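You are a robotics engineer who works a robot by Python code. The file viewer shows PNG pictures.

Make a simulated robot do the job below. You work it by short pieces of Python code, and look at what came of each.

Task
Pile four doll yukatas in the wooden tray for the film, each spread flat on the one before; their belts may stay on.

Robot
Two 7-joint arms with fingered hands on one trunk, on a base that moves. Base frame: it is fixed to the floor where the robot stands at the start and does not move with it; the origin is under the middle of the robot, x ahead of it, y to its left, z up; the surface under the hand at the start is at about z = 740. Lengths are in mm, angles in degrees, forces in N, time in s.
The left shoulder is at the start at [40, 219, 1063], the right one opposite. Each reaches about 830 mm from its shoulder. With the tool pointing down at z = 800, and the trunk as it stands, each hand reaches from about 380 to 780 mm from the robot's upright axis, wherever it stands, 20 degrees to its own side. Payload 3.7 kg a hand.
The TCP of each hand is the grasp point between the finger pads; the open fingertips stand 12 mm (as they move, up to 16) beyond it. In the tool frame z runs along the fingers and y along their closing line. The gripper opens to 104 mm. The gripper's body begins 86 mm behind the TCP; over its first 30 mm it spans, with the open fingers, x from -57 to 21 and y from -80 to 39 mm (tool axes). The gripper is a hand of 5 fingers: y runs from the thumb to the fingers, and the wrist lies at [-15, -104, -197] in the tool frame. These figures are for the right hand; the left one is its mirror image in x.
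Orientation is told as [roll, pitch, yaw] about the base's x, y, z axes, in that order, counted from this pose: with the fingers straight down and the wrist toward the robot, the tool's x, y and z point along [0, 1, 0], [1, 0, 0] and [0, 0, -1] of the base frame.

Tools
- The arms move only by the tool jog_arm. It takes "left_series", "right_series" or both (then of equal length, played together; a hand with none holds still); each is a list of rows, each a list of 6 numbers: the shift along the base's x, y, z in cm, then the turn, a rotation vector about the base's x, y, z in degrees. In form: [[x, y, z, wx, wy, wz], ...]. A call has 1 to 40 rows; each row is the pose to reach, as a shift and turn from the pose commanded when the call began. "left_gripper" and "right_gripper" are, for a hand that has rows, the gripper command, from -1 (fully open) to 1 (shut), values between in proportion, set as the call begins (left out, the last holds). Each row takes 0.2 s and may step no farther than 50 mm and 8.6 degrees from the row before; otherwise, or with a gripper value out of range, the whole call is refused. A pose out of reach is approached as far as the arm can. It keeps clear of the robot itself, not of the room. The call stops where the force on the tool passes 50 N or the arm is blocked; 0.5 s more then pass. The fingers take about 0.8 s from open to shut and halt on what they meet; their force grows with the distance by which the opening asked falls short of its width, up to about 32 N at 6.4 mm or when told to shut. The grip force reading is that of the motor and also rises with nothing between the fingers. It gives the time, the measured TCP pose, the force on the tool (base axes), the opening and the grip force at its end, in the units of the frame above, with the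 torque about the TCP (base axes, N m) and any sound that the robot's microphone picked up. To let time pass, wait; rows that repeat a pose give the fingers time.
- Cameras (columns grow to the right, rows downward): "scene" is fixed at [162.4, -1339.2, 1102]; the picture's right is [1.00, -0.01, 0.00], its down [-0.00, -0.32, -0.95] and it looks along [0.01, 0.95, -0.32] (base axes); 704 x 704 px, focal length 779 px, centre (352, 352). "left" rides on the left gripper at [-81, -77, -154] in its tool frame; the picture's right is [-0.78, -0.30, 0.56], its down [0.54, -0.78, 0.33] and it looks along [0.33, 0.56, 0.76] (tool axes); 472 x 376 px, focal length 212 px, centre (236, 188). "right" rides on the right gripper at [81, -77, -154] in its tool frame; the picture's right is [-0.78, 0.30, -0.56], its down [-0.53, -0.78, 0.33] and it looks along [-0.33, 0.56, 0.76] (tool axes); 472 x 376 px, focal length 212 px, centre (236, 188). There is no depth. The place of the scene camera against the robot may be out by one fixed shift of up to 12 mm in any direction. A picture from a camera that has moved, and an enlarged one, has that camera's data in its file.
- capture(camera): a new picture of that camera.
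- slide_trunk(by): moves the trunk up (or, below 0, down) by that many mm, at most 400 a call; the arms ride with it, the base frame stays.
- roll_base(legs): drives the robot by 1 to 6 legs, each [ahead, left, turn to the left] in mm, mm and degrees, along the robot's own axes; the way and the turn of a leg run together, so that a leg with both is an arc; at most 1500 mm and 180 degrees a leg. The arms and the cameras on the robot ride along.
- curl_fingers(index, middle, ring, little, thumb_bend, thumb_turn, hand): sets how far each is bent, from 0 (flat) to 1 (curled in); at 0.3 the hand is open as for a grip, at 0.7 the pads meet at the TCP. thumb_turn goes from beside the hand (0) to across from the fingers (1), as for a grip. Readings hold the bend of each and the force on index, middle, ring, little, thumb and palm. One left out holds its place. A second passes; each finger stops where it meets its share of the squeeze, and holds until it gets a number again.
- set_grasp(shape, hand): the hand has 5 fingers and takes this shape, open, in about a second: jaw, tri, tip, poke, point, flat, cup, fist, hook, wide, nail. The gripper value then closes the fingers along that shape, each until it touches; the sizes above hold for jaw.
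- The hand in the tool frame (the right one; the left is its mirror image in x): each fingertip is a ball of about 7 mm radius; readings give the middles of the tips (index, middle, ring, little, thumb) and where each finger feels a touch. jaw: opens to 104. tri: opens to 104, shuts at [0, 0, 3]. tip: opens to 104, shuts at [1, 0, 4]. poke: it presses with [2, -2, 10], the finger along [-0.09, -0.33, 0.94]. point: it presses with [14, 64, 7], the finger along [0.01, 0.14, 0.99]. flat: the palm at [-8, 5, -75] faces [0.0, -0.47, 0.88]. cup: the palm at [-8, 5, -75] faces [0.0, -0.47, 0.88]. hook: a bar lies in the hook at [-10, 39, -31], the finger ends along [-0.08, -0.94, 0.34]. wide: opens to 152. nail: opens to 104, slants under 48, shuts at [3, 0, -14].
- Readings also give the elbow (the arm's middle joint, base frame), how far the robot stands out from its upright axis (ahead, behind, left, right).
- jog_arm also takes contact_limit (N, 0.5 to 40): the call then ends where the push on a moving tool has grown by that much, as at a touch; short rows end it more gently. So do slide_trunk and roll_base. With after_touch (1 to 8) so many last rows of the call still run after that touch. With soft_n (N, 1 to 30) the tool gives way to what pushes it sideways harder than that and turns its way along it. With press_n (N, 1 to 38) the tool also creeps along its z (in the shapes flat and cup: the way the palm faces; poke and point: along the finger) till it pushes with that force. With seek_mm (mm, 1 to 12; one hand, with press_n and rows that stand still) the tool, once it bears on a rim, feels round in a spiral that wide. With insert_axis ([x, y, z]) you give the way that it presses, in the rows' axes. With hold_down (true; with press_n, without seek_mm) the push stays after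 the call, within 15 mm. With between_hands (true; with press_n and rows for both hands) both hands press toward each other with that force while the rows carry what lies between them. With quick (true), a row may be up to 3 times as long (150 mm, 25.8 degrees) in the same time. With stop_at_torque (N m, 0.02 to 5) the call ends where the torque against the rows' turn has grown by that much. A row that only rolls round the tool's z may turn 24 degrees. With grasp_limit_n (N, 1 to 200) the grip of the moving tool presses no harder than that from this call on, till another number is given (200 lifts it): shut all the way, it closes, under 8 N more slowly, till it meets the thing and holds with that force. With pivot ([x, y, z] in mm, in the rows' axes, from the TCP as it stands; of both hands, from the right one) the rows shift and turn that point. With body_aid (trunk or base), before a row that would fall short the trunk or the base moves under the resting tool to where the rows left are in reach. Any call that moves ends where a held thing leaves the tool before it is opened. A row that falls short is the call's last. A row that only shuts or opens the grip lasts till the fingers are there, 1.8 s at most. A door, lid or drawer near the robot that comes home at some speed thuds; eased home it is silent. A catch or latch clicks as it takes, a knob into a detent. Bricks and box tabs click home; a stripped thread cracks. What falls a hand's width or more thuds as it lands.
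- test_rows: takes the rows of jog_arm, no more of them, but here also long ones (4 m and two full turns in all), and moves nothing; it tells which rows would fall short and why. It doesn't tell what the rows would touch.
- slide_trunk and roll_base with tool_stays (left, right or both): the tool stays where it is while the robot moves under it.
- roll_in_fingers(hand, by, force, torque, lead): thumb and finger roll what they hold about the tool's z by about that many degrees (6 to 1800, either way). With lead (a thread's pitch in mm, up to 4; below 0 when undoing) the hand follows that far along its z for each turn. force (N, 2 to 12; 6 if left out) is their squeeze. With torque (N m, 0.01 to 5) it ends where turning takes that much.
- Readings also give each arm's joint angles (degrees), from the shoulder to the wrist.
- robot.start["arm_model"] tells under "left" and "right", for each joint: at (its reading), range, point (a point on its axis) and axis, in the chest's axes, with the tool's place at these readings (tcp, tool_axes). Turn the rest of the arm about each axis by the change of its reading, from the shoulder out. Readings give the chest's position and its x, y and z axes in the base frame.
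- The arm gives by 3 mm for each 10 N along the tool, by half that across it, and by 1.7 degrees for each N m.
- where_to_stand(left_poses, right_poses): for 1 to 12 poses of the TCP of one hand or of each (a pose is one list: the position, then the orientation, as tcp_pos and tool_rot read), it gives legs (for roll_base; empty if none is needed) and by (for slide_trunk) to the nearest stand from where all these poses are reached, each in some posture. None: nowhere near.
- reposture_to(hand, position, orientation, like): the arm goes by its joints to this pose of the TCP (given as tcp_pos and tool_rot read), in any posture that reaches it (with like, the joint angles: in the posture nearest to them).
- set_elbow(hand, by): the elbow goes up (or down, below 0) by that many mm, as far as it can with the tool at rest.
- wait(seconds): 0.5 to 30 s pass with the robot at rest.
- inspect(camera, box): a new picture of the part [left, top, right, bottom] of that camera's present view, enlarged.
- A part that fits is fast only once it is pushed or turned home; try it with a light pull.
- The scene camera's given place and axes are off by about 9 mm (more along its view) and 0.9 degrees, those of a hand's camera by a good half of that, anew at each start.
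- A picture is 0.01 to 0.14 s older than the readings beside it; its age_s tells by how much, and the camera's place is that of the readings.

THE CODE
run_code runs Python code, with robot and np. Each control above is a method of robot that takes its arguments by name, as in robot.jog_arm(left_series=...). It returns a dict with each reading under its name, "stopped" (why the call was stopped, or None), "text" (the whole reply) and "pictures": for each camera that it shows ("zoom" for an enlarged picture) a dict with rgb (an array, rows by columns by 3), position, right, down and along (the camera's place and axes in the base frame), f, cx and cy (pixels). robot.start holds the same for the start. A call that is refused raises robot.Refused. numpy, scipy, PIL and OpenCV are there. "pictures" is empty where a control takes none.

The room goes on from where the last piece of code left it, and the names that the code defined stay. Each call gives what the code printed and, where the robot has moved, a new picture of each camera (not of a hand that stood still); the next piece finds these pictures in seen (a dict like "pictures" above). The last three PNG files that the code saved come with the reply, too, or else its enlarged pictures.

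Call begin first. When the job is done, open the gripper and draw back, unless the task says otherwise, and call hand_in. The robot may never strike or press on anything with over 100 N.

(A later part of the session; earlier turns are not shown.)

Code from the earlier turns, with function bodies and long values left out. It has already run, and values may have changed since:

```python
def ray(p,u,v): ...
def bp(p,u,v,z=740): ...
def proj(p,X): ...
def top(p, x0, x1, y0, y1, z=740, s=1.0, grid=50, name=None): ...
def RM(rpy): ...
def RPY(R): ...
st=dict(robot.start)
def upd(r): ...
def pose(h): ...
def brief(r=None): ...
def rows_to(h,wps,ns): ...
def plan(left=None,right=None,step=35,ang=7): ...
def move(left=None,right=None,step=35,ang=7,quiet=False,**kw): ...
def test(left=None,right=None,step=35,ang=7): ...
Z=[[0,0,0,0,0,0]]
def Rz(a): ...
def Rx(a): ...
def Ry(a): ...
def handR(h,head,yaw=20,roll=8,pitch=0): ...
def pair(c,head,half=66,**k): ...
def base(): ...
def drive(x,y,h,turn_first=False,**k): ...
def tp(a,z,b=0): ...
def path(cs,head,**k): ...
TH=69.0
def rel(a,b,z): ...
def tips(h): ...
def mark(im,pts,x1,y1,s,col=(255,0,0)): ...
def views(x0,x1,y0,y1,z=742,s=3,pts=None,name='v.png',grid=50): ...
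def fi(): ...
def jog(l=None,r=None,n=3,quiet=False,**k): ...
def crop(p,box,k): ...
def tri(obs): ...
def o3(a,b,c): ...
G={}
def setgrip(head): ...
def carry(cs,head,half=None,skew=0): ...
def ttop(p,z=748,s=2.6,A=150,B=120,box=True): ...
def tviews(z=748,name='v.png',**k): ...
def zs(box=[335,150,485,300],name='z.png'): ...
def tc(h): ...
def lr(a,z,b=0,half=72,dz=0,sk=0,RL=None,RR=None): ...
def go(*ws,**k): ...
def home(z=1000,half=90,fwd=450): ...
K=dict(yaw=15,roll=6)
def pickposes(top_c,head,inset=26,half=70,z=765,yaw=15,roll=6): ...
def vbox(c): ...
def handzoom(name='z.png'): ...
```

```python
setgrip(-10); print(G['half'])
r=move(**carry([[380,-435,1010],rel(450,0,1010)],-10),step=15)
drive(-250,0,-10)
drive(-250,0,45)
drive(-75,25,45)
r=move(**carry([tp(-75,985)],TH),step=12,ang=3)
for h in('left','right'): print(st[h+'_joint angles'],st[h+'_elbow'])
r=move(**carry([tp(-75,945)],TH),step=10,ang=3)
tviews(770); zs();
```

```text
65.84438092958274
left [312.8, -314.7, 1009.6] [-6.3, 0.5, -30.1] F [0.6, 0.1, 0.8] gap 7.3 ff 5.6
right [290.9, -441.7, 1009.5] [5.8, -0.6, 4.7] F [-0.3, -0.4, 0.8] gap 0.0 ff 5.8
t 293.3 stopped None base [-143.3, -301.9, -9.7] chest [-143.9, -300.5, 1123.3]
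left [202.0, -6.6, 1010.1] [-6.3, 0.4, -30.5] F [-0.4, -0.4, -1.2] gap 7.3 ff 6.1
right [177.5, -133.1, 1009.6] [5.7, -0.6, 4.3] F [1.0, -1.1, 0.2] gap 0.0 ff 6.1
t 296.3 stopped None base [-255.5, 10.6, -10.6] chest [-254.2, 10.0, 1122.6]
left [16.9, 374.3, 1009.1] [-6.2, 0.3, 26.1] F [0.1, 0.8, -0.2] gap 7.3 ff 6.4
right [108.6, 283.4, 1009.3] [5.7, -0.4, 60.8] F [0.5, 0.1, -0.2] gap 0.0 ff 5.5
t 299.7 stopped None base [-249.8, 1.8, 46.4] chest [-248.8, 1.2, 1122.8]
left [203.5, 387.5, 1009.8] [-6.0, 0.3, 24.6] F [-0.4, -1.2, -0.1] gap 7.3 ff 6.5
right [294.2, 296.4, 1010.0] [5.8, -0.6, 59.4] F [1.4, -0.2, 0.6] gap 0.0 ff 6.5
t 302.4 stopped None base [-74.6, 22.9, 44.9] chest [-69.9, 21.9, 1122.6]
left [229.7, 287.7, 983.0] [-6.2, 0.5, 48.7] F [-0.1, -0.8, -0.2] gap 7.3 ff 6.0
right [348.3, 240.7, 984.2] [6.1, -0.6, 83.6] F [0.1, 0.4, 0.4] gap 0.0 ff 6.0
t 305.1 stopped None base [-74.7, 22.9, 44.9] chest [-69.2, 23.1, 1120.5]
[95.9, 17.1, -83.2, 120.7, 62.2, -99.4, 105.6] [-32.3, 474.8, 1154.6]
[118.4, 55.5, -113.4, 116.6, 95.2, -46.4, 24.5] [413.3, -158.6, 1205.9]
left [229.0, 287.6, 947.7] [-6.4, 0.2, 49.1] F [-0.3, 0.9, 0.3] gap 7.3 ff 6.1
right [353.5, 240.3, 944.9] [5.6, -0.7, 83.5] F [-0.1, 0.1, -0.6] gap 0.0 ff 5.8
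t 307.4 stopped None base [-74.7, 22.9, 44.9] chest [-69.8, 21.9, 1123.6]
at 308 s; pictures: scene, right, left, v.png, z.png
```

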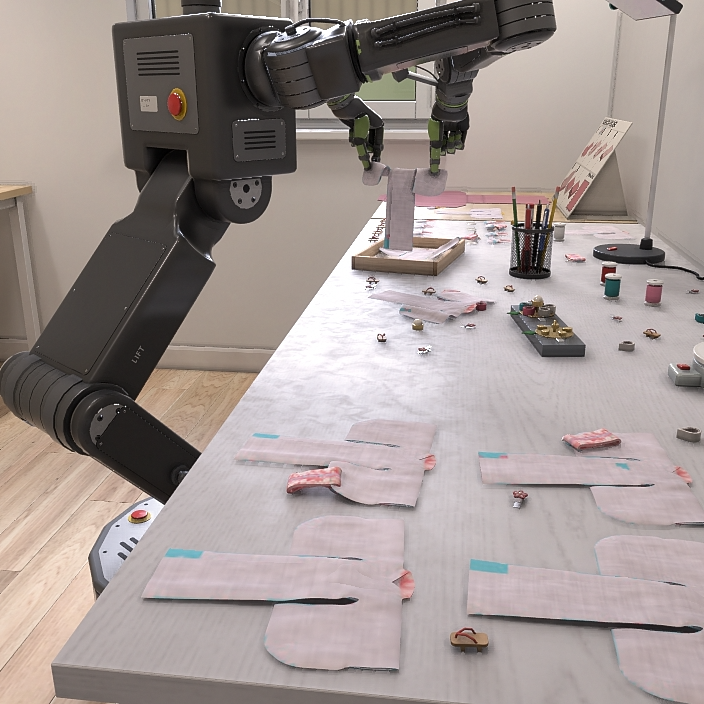

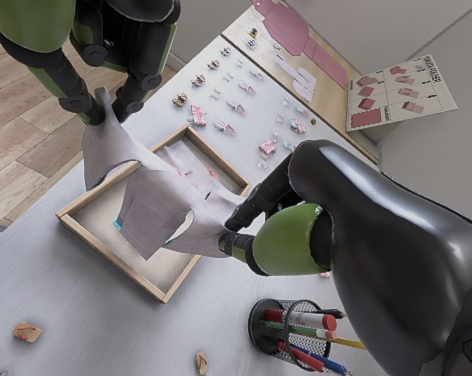

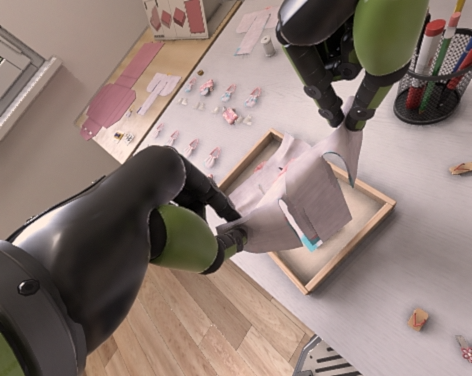

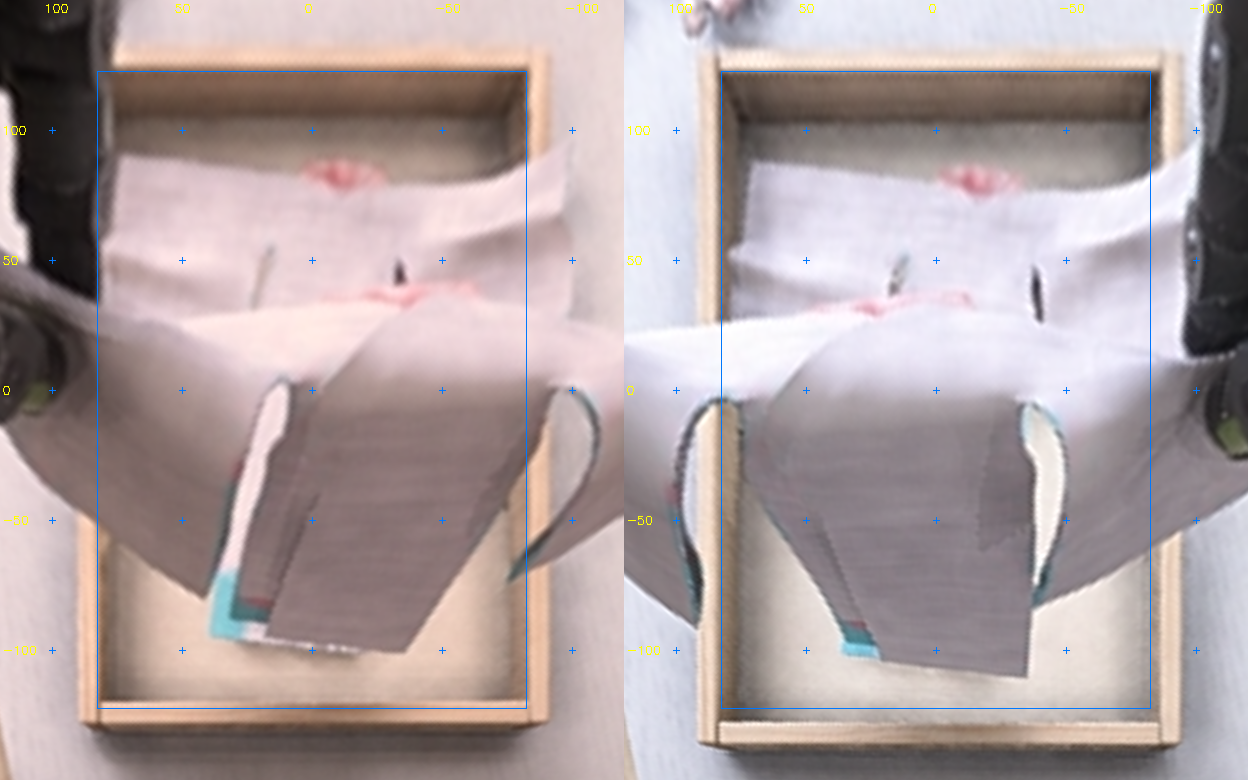

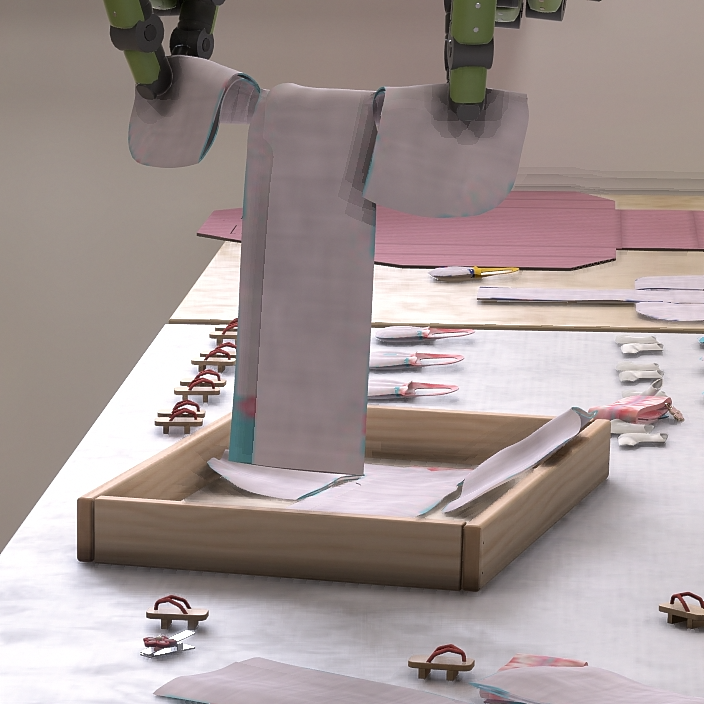

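```python
H2=66
go(lr(-74,930,5,H2),lr(-72,912,5,H2),lr(-52,900,5,H2),lr(-22,876,4,H2),lr(8,847,2,H2),lr(33,822,0,H2),step=8)
print(tc('left'),tc('right'))
tviews(755); zs([340,170,480,290]);
```

```text
left [264.0, 388.3, 820.7] [-6.5, 0.2, 49.1] F [0.9, -0.5, 0.2] gap 7.3 ff 6.1
right [388.4, 340.6, 823.0] [5.6, -0.7, 83.5] F [0.5, 0.4, 0.0] gap 0.0 ff 6.0
t 314.2 stopped None base [-74.7, 22.9, 44.9] chest [-68.5, 23.6, 1121.2]
[ 32.1  68.  820.7] [ 32.1 -65.2 823. ]
at 314 s; pictures: scene, right, left, v.png, z.png
```

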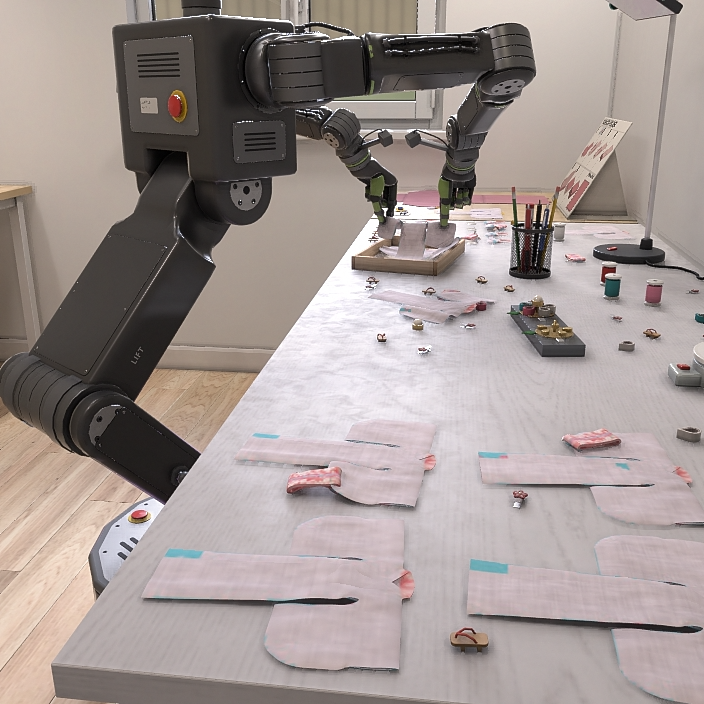

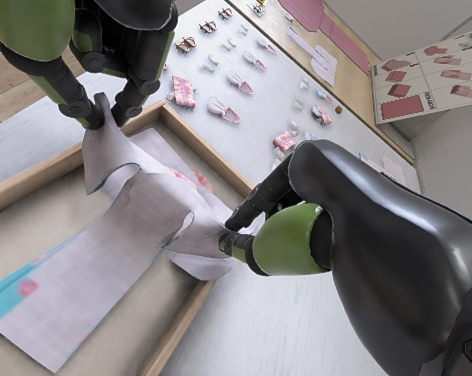

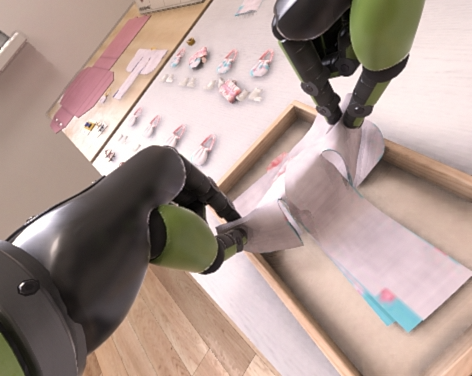

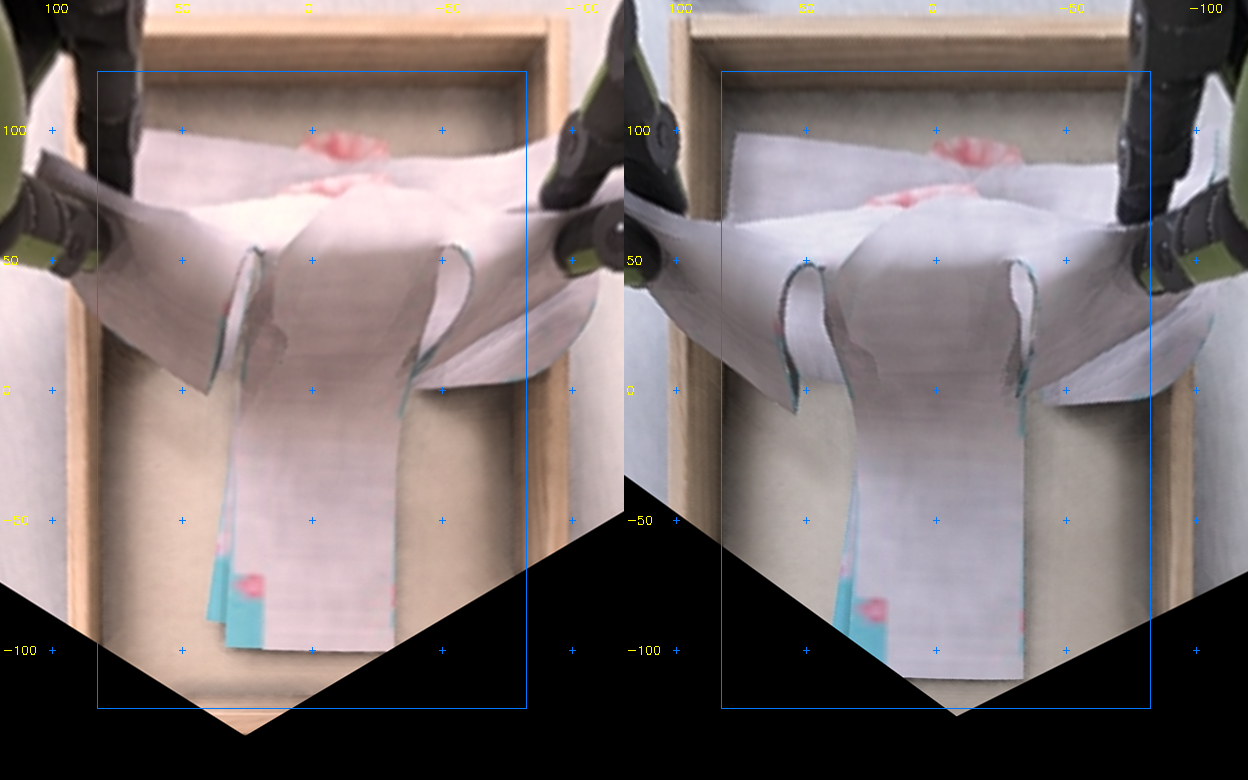

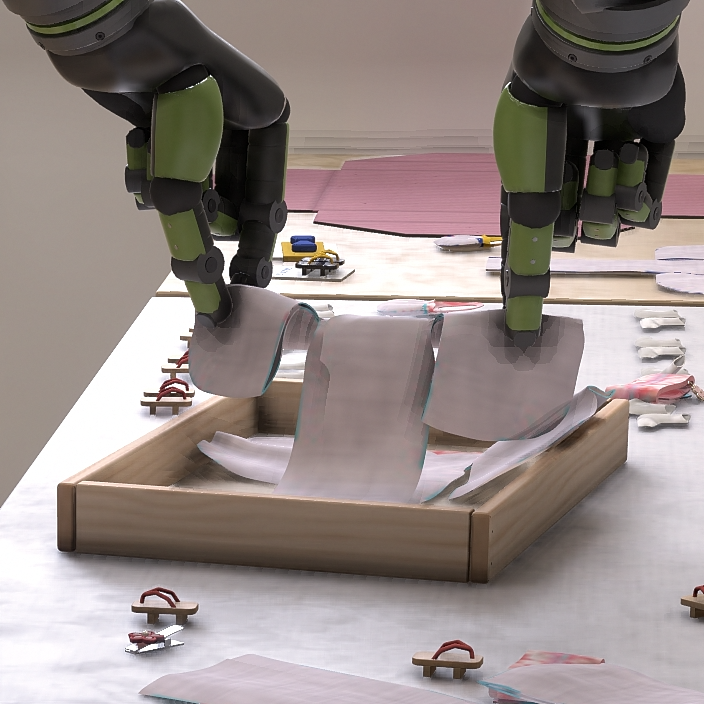

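```python
go(lr(50,808,3,67),lr(58,798,4,68),step=5,contact_limit=4)
print(tc('left'),tc('right'))
tviews(770); zs([340,170,480,290]);
```

```text
left [270.2, 414.7, 797.1] [-6.5, 0.2, 49.1] F [-0.4, -0.4, -0.5] gap 7.3 ff 6.1
right [399.3, 365.3, 795.9] [5.7, -0.6, 83.5] F [0.1, -0.6, 0.8] gap 0.0 ff 6.2
t 316.6 stopped None base [-74.7, 22.9, 44.9] chest [-68.5, 23.8, 1121.2]
[ 58.9  71.7 797.1] [ 59.1 -66.6 795.9]
at 317 s; pictures: scene, right, left, v.png, z.png
```

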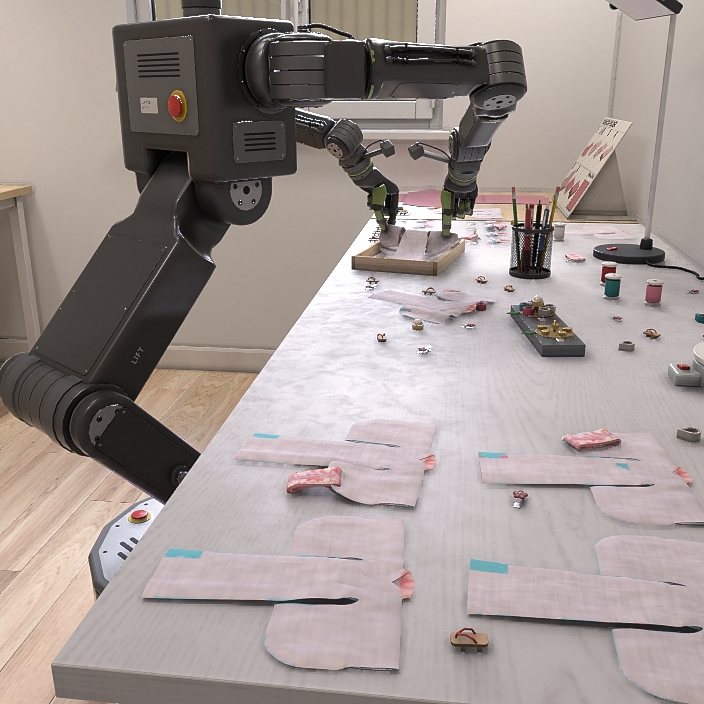

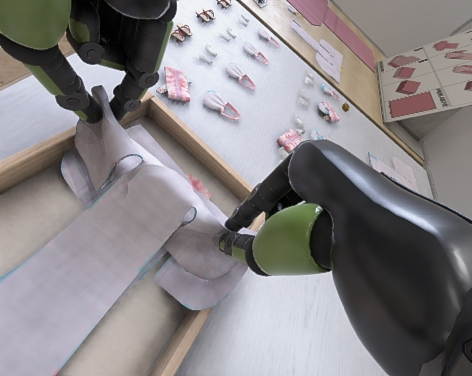

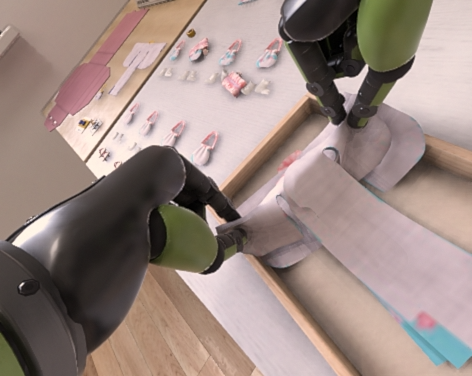

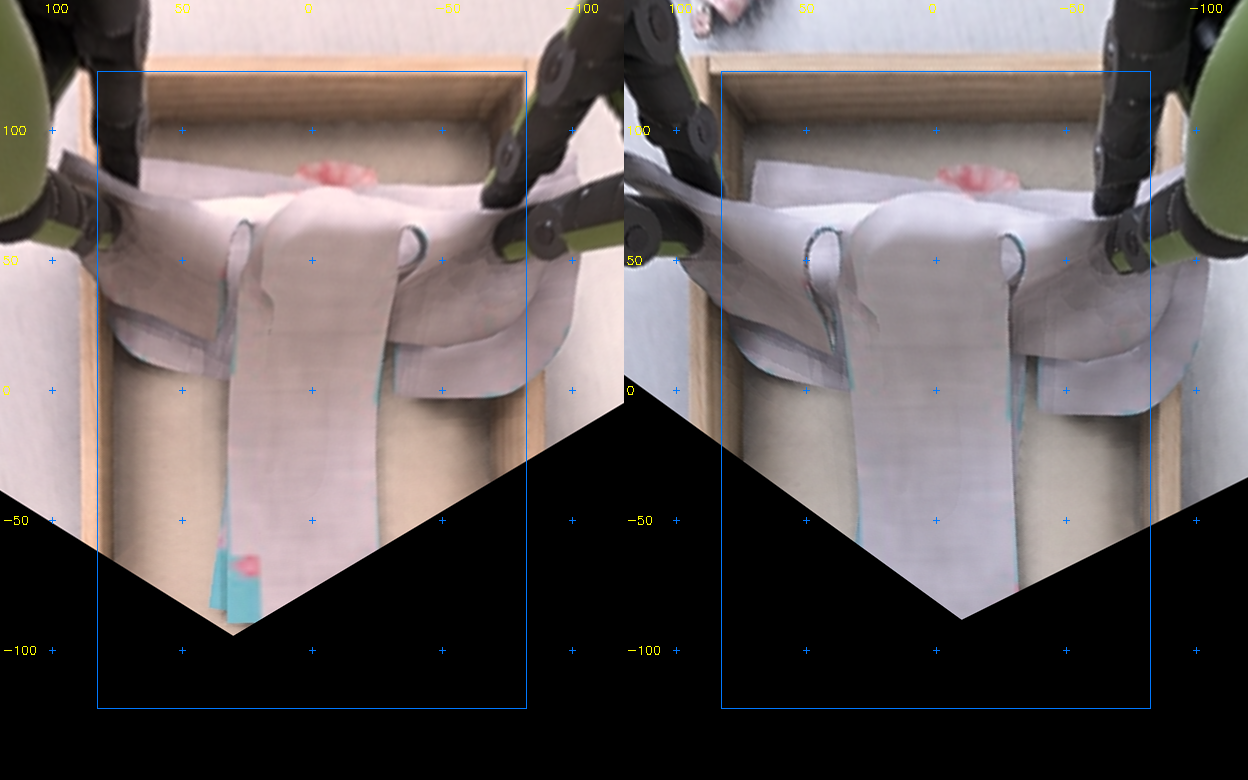

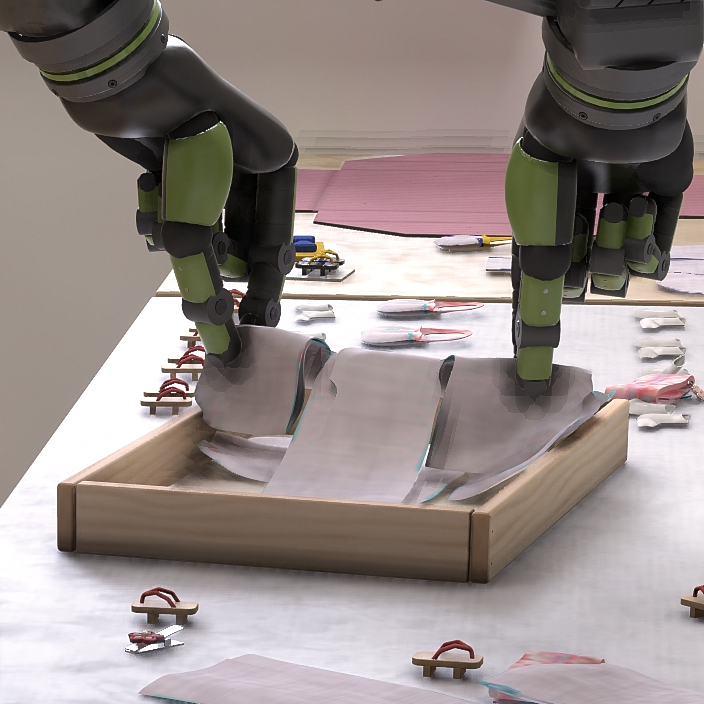

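```python
go(lr(57,803,5,66),step=4,quiet=True)
tviews(770,name='v0.png')
r=upd(robot.jog_arm(left_series=Z*7,right_series=Z*7,left_gripper=0.0,right_gripper=0.0)); brief()
jog([0,0,25],[0,0,25],n=5,quiet=True)
go(lr(35,870,0,90),step=15)
tviews(755); zs([340,190,480,290]);
```

```text
left [270.8, 411.7, 805.5] [-6.5, 0.2, 49.1] F [0.2, 0.5, 1.2] gap 51.3 ff 0.0
right [391.2, 364.5, 803.2] [5.6, -0.7, 83.5] F [-0.5, 0.8, -0.3] gap 52.0 ff 0.1
t 320.0 stopped None base [-74.7, 22.9, 44.9] chest [-68.5, 23.8, 1121.2]
left [244.8, 397.1, 871.3] [-6.5, 0.4, 49.2] F [-0.2, -0.3, 1.2] gap 51.3 ff 0.1
right [412.3, 335.3, 869.8] [5.6, -0.7, 83.5] F [-1.0, -0.1, 0.6] gap 52.0 ff 0.0
t 323.4 stopped None base [-74.7, 22.9, 44.9] chest [-68.7, 23.3, 1116.7]
at 323 s; pictures: scene, right, left, v0.png, v.png, z.png
```

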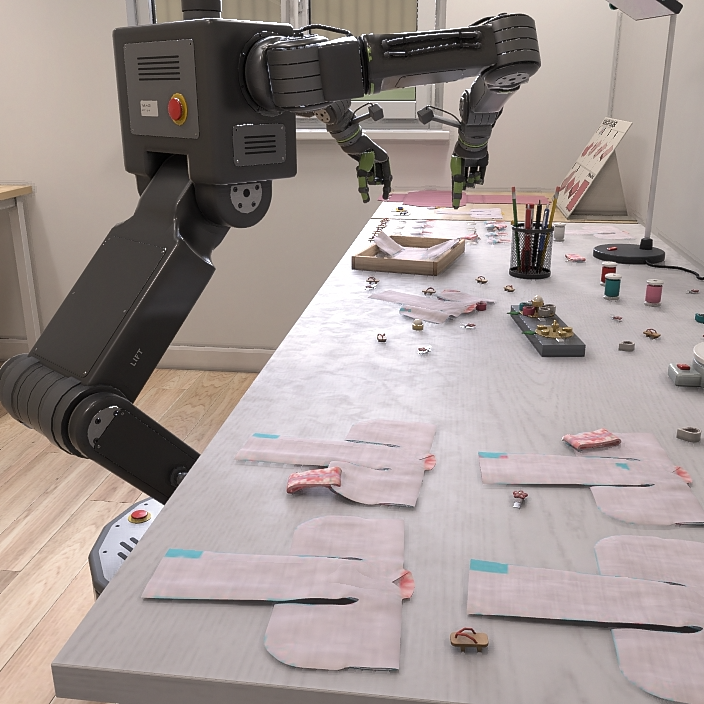

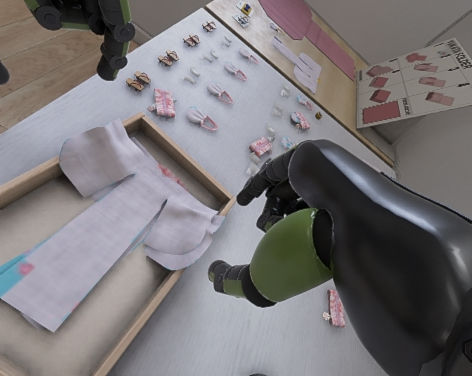

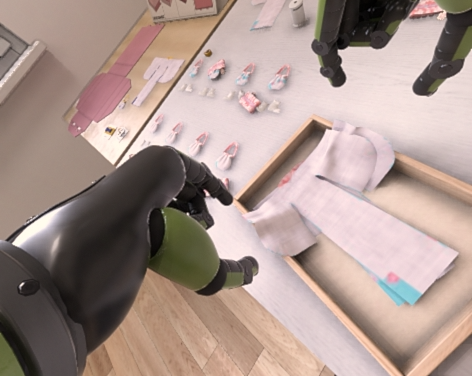

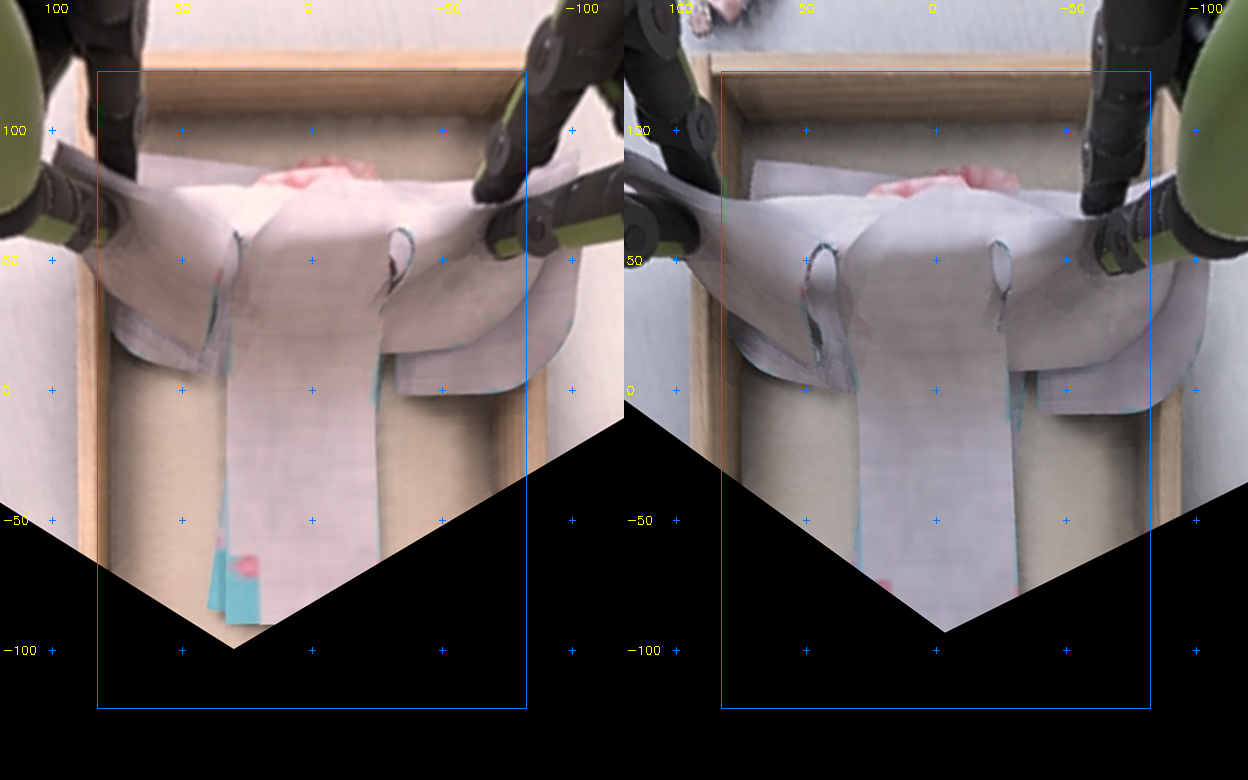

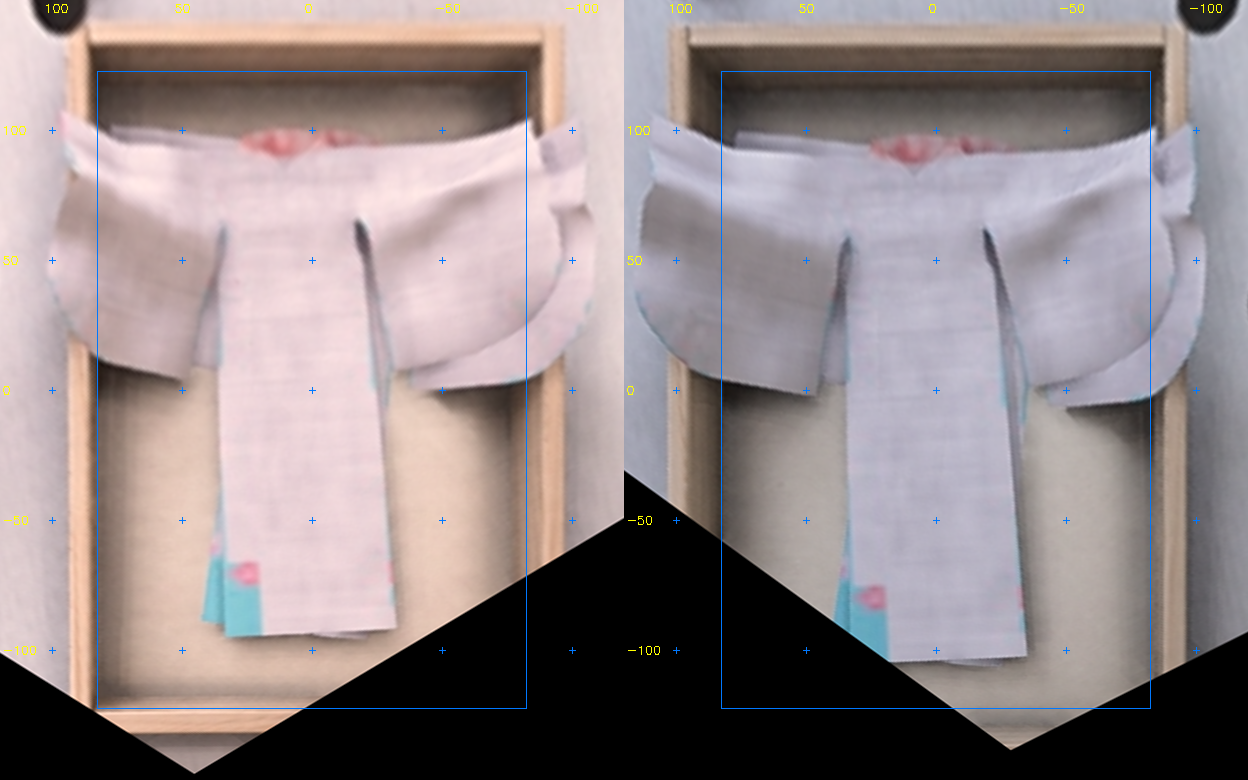

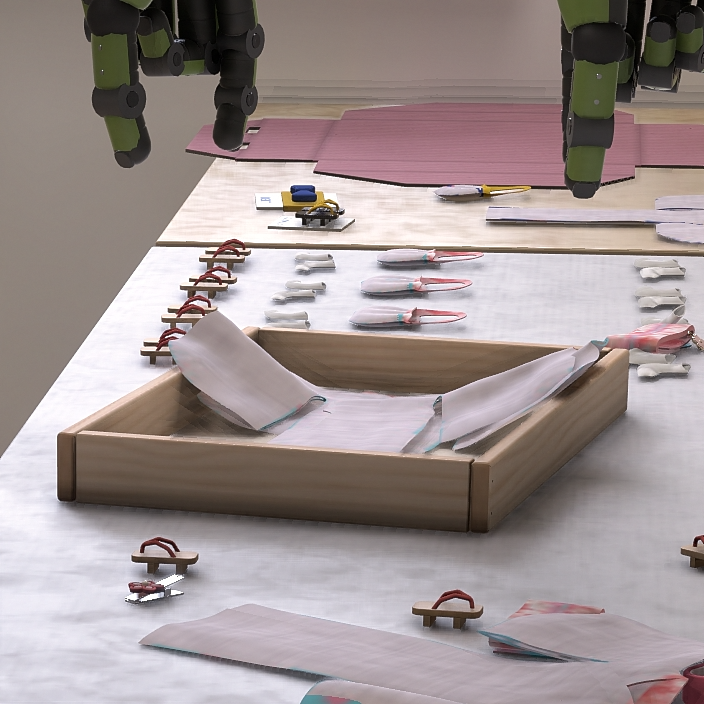

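```python
RL=handR('left',TH,yaw=0,roll=4)
r=move(left=(tp(66,820,90),RL),right=(tp(35,885,-115),None),step=12,ang=3,left_gripper=0.85)
r=move(left=(tp(66,785,89),RL),step=3,contact_limit=2)
zs([340,190,480,290],name='z0.png');
r=move(left=(tp(66,783,81),RL),step=1.5,contact_limit=2)
print(tc('left'))
tviews(760); zs([340,190,480,290]);
```

```text
left [255.7, 429.9, 818.2] [-3.8, -0.1, 68.7] F [0.9, 0.1, 0.1] gap 10.4 ff 0.1
right [437.8, 323.8, 885.9] [5.8, -0.6, 83.5] F [0.5, 0.5, 0.0] gap 52.0 ff 0.2
t 325.2 stopped None base [-74.7, 22.9, 44.9] chest [-68.5, 23.0, 1118.2]
left [256.8, 427.5, 786.2] [-3.8, -0.1, 69.0] F [-0.3, -0.2, -0.3] gap 10.4 ff 6.3
right [437.4, 323.9, 885.9] [5.6, -0.6, 83.5] F [0.2, -0.4, 0.2] gap 52.0 ff 0.0
t 328.1 stopped None base [-74.7, 22.9, 44.9] chest [-68.1, 23.7, 1115.5]
left [263.0, 421.5, 783.3] [-4.3, 0.1, 69.1] F [-0.7, 1.0, -0.8] gap 9.8 ff 5.8
right [437.4, 323.9, 885.9] [5.6, -0.6, 83.5] F [0.1, -1.1, 0.7] gap 52.0 ff 0.0
t 329.8 stopped None base [-74.7, 22.9, 44.9] chest [-68.1, 23.6, 1115.5]
[ 62.7  80.8 783.3]
at 330 s; pictures: scene, right, left, z0.png, v.png, z.png
```

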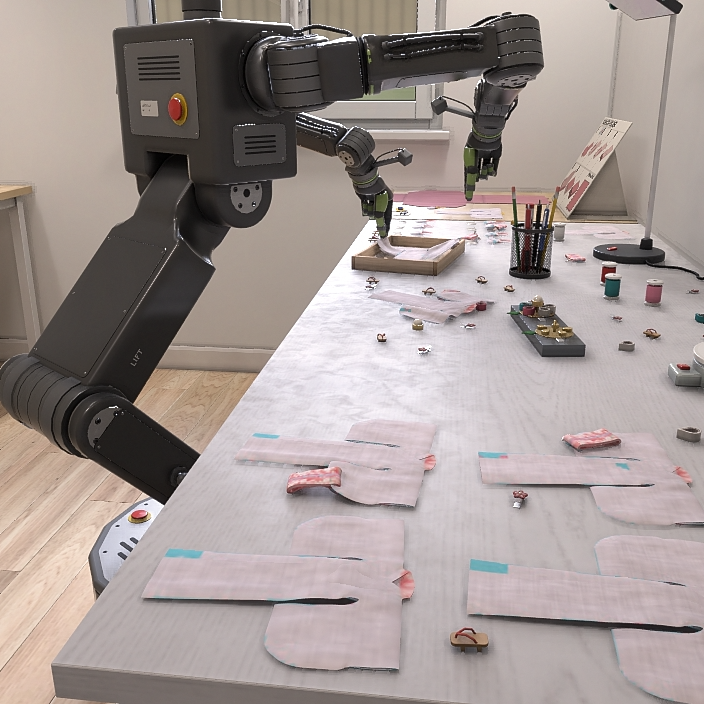

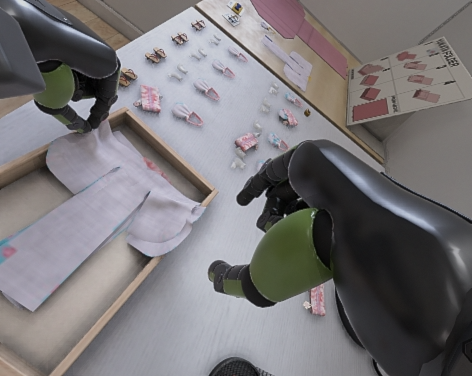

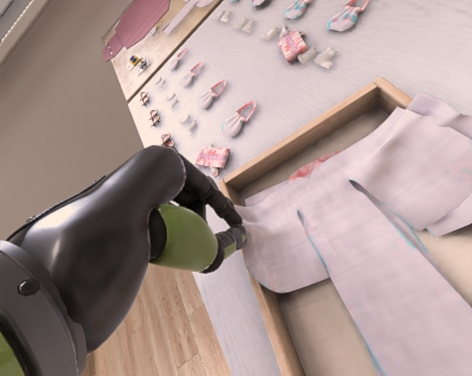

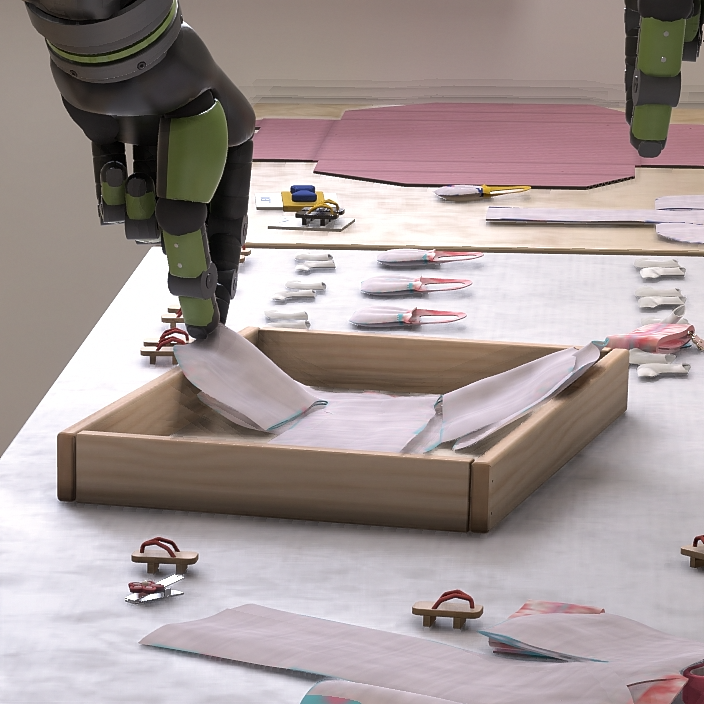

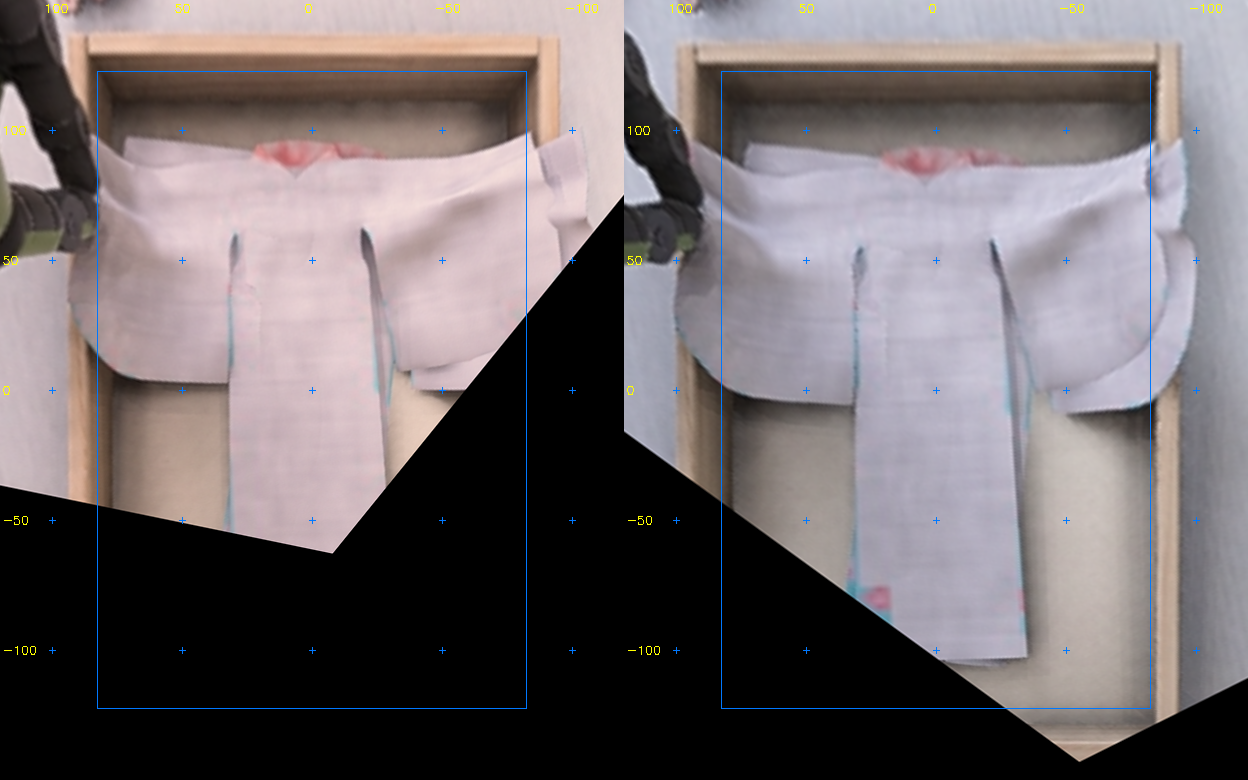

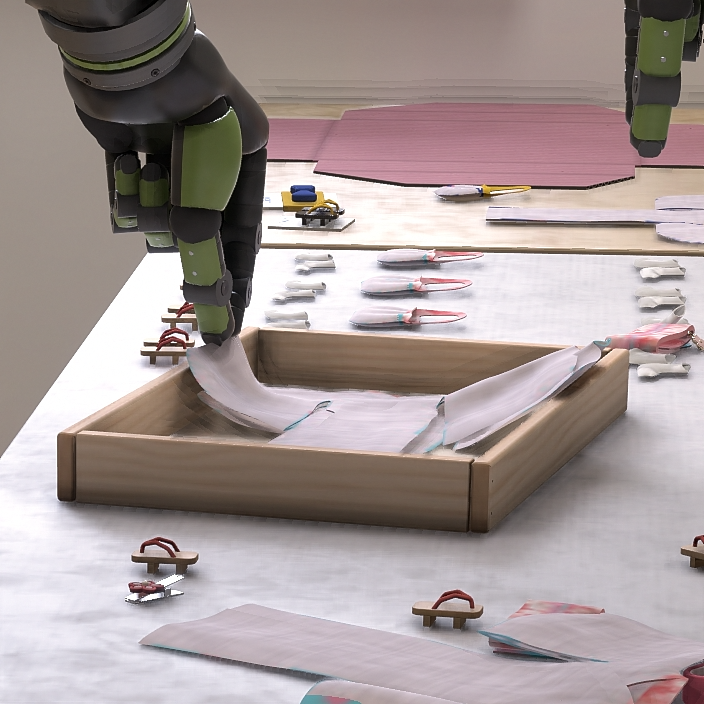

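```python
fi()
r=upd(robot.jog_arm(left_series=Z*5,left_gripper=0.55)); brief()
jog([0,0,25],None,n=6,quiet=True)
go(lr(35,870,0,90,RL=handR('left',TH),RR=handR('right',TH)),step=15,ang=4,left_gripper=0.28,right_gripper=0.35)
tviews(755); zs([340,190,480,290]);
```

```text
left [0.17, 0.07, -0.01] [0.0, 0.0, 0.0, 0.1, 0.0, 0.1] [-2.0, 5.4, 2.0] [-1.6, -5.8, 1.5]
right [0.14, -0.01, -0.11] [0.0, 0.1, 0.0, 0.0, 0.1, 0.0] [0.1, 33.6, 4.1] [-0.1, -34.2, 3.7]
left [262.9, 421.5, 783.3] [-4.3, 0.1, 69.1] F [0.7, 0.0, 0.1] gap 20.4 ff 0.0
right [437.4, 323.9, 885.9] [5.6, -0.6, 83.5] F [0.3, -0.4, 1.1] gap 52.0 ff 0.0
t 331.8 stopped None base [-74.7, 22.9, 44.9] chest [-68.1, 23.7, 1115.5]
left [245.5, 398.3, 871.0] [-8.0, 0.1, 49.2] F [0.8, -0.4, 0.1] gap 32.2 ff 0.1
right [411.8, 334.4, 866.0] [7.9, 0.2, 89.2] F [0.4, 0.2, -0.4] gap 32.8 ff 0.0
t 335.0 stopped None base [-74.7, 22.9, 44.9] chest [-69.3, 23.7, 1117.9]
at 335 s; pictures: scene, right, left, v.png, z.png
```

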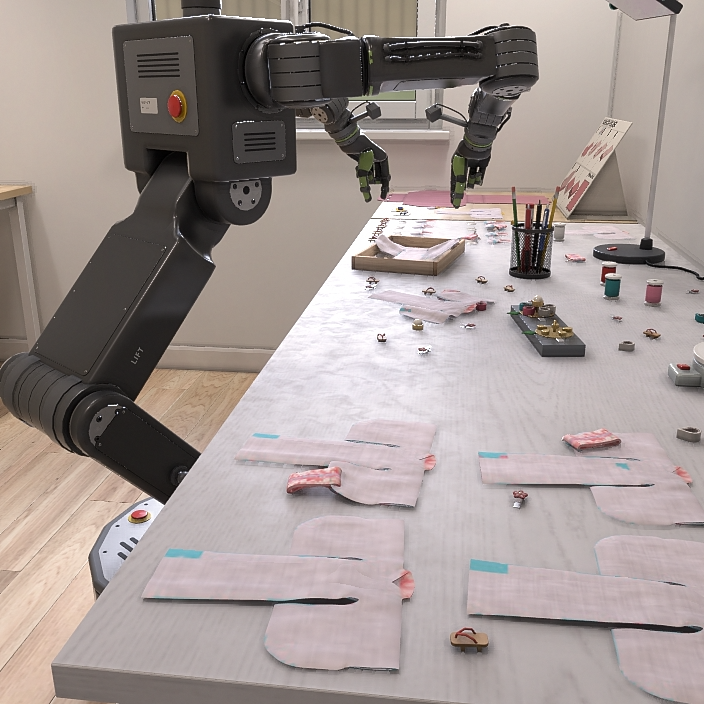

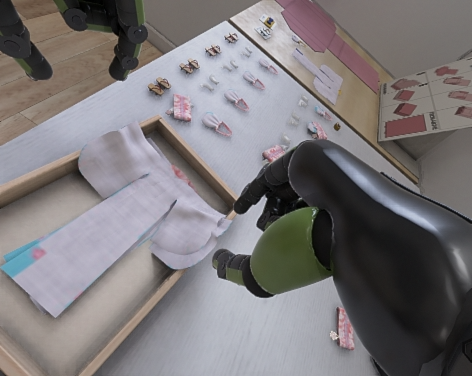

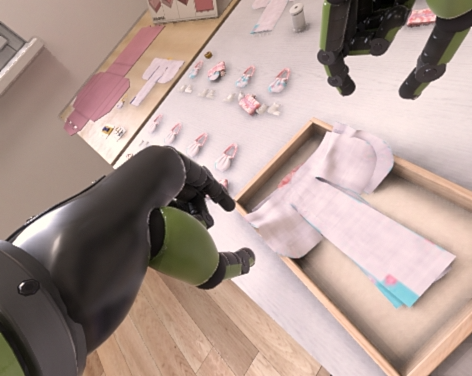

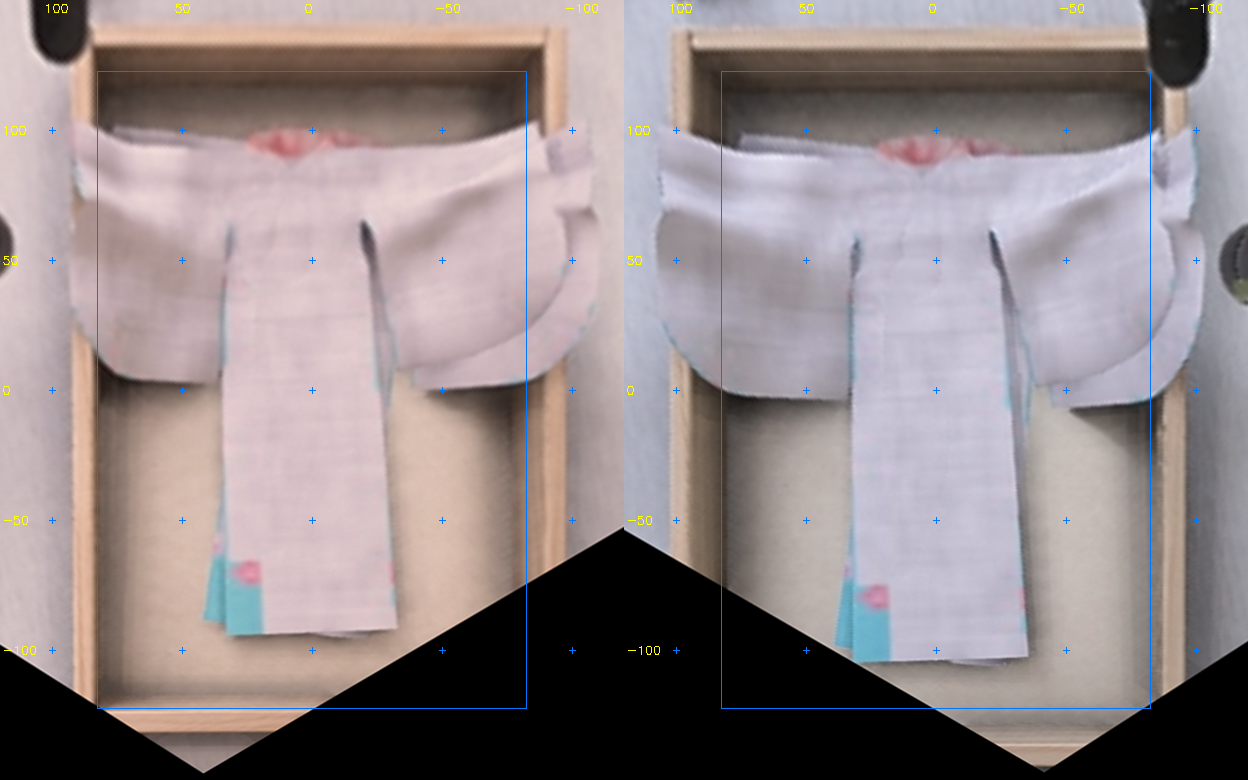

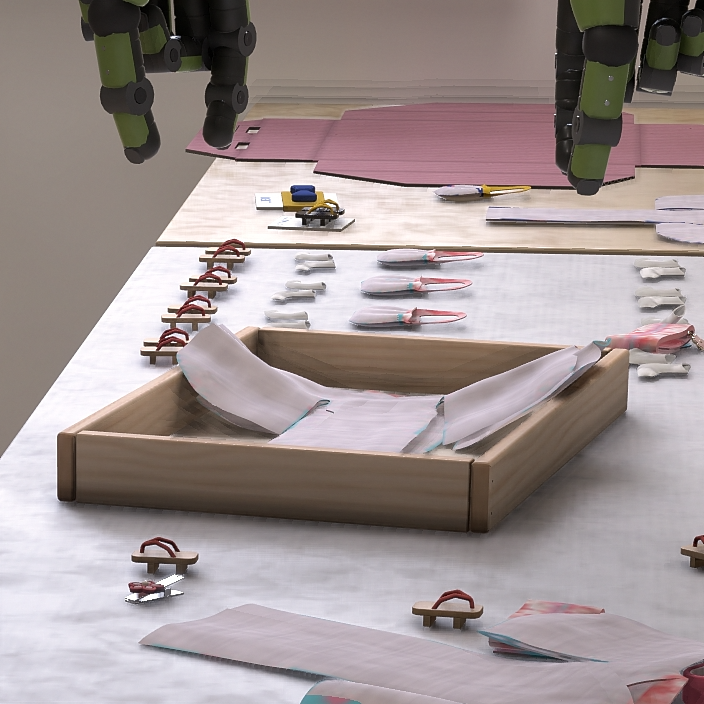

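```python
go(lr(0,990,0,90),step=30,quiet=True)
home()
drive(-300,0,-7)
drive(-335,-750,-7)
for h in('left','right'): print(st[h+'_joint angles'],st[h+'_elbow'])
r=move(**pair([175,-835,865],-6,half=85,**K),step=25)
for h in('left','right'): print(st[h+'_joint angles'],st[h+'_elbow'])
views(-20,280,-960,-710,s=2.6)
```

```text
left [183.0, 404.8, 1002.0] [-7.9, -0.1, 24.8] F [0.9, 0.1, -0.3] gap 32.2 ff 0.1
right [309.5, 277.3, 1000.2] [7.8, -0.2, 65.1] F [-0.5, -0.4, -0.2] gap 32.4 ff 0.1
t 338.1 stopped None base [-74.7, 22.9, 44.9] chest [-69.2, 22.6, 1116.9]
left [156.2, 38.0, 1000.8] [-7.9, -0.1, -26.4] F [0.9, 0.2, 0.6] gap 32.2 ff 0.0
right [138.3, -140.0, 1001.1] [7.9, 0.0, 13.8] F [-1.0, -0.1, 0.0] gap 32.4 ff 0.1
t 342.3 stopped None base [-300.7, -4.6, -6.2] chest [-298.1, -4.4, 1116.6]
left [124.6, -695.4, 1001.0] [-8.0, 0.0, -27.0] F [0.1, 1.0, 0.4] gap 32.2 ff 0.1
right [105.4, -873.1, 1001.4] [8.0, 0.0, 13.1] F [0.4, 0.0, -0.8] gap 32.4 ff 0.1
t 346.6 stopped None base [-333.2, -733.5, -6.9] chest [-330.3, -732.4, 1116.8]
[97.3, 47.7, -82.5, 120.9, 74.2, -71.4, 59.4] [-17.2, -329.3, 1148.8]
[124.3, 43.7, -114.7, 120.4, 81.7, -51.3, 64.8] [-139.6, -1186.1, 1245.2]
left [185.6, -749.9, 864.9] [-6.2, 0.1, -21.1] F [-0.1, -0.2, 0.0] gap 32.2 ff 0.1
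right [165.0, -919.6, 862.3] [5.9, 0.0, 9.2] F [-0.3, 0.8, 0.1] gap 32.4 ff 0.1
t 349.0 stopped None base [-333.2, -733.6, -6.8] chest [-329.8, -734.9, 1119.9]
[82.6, 33.7, -91.6, 105.6, 51.1, -63.7, 68.6] [24.7, -395.7, 1084.5]
[105.1, 41.9, -121.5, 108.7, 58.7, -41.2, 70.6] [-103.2, -1181.3, 1174.0]
at 349 s; pictures: scene, right, left, v.png
```

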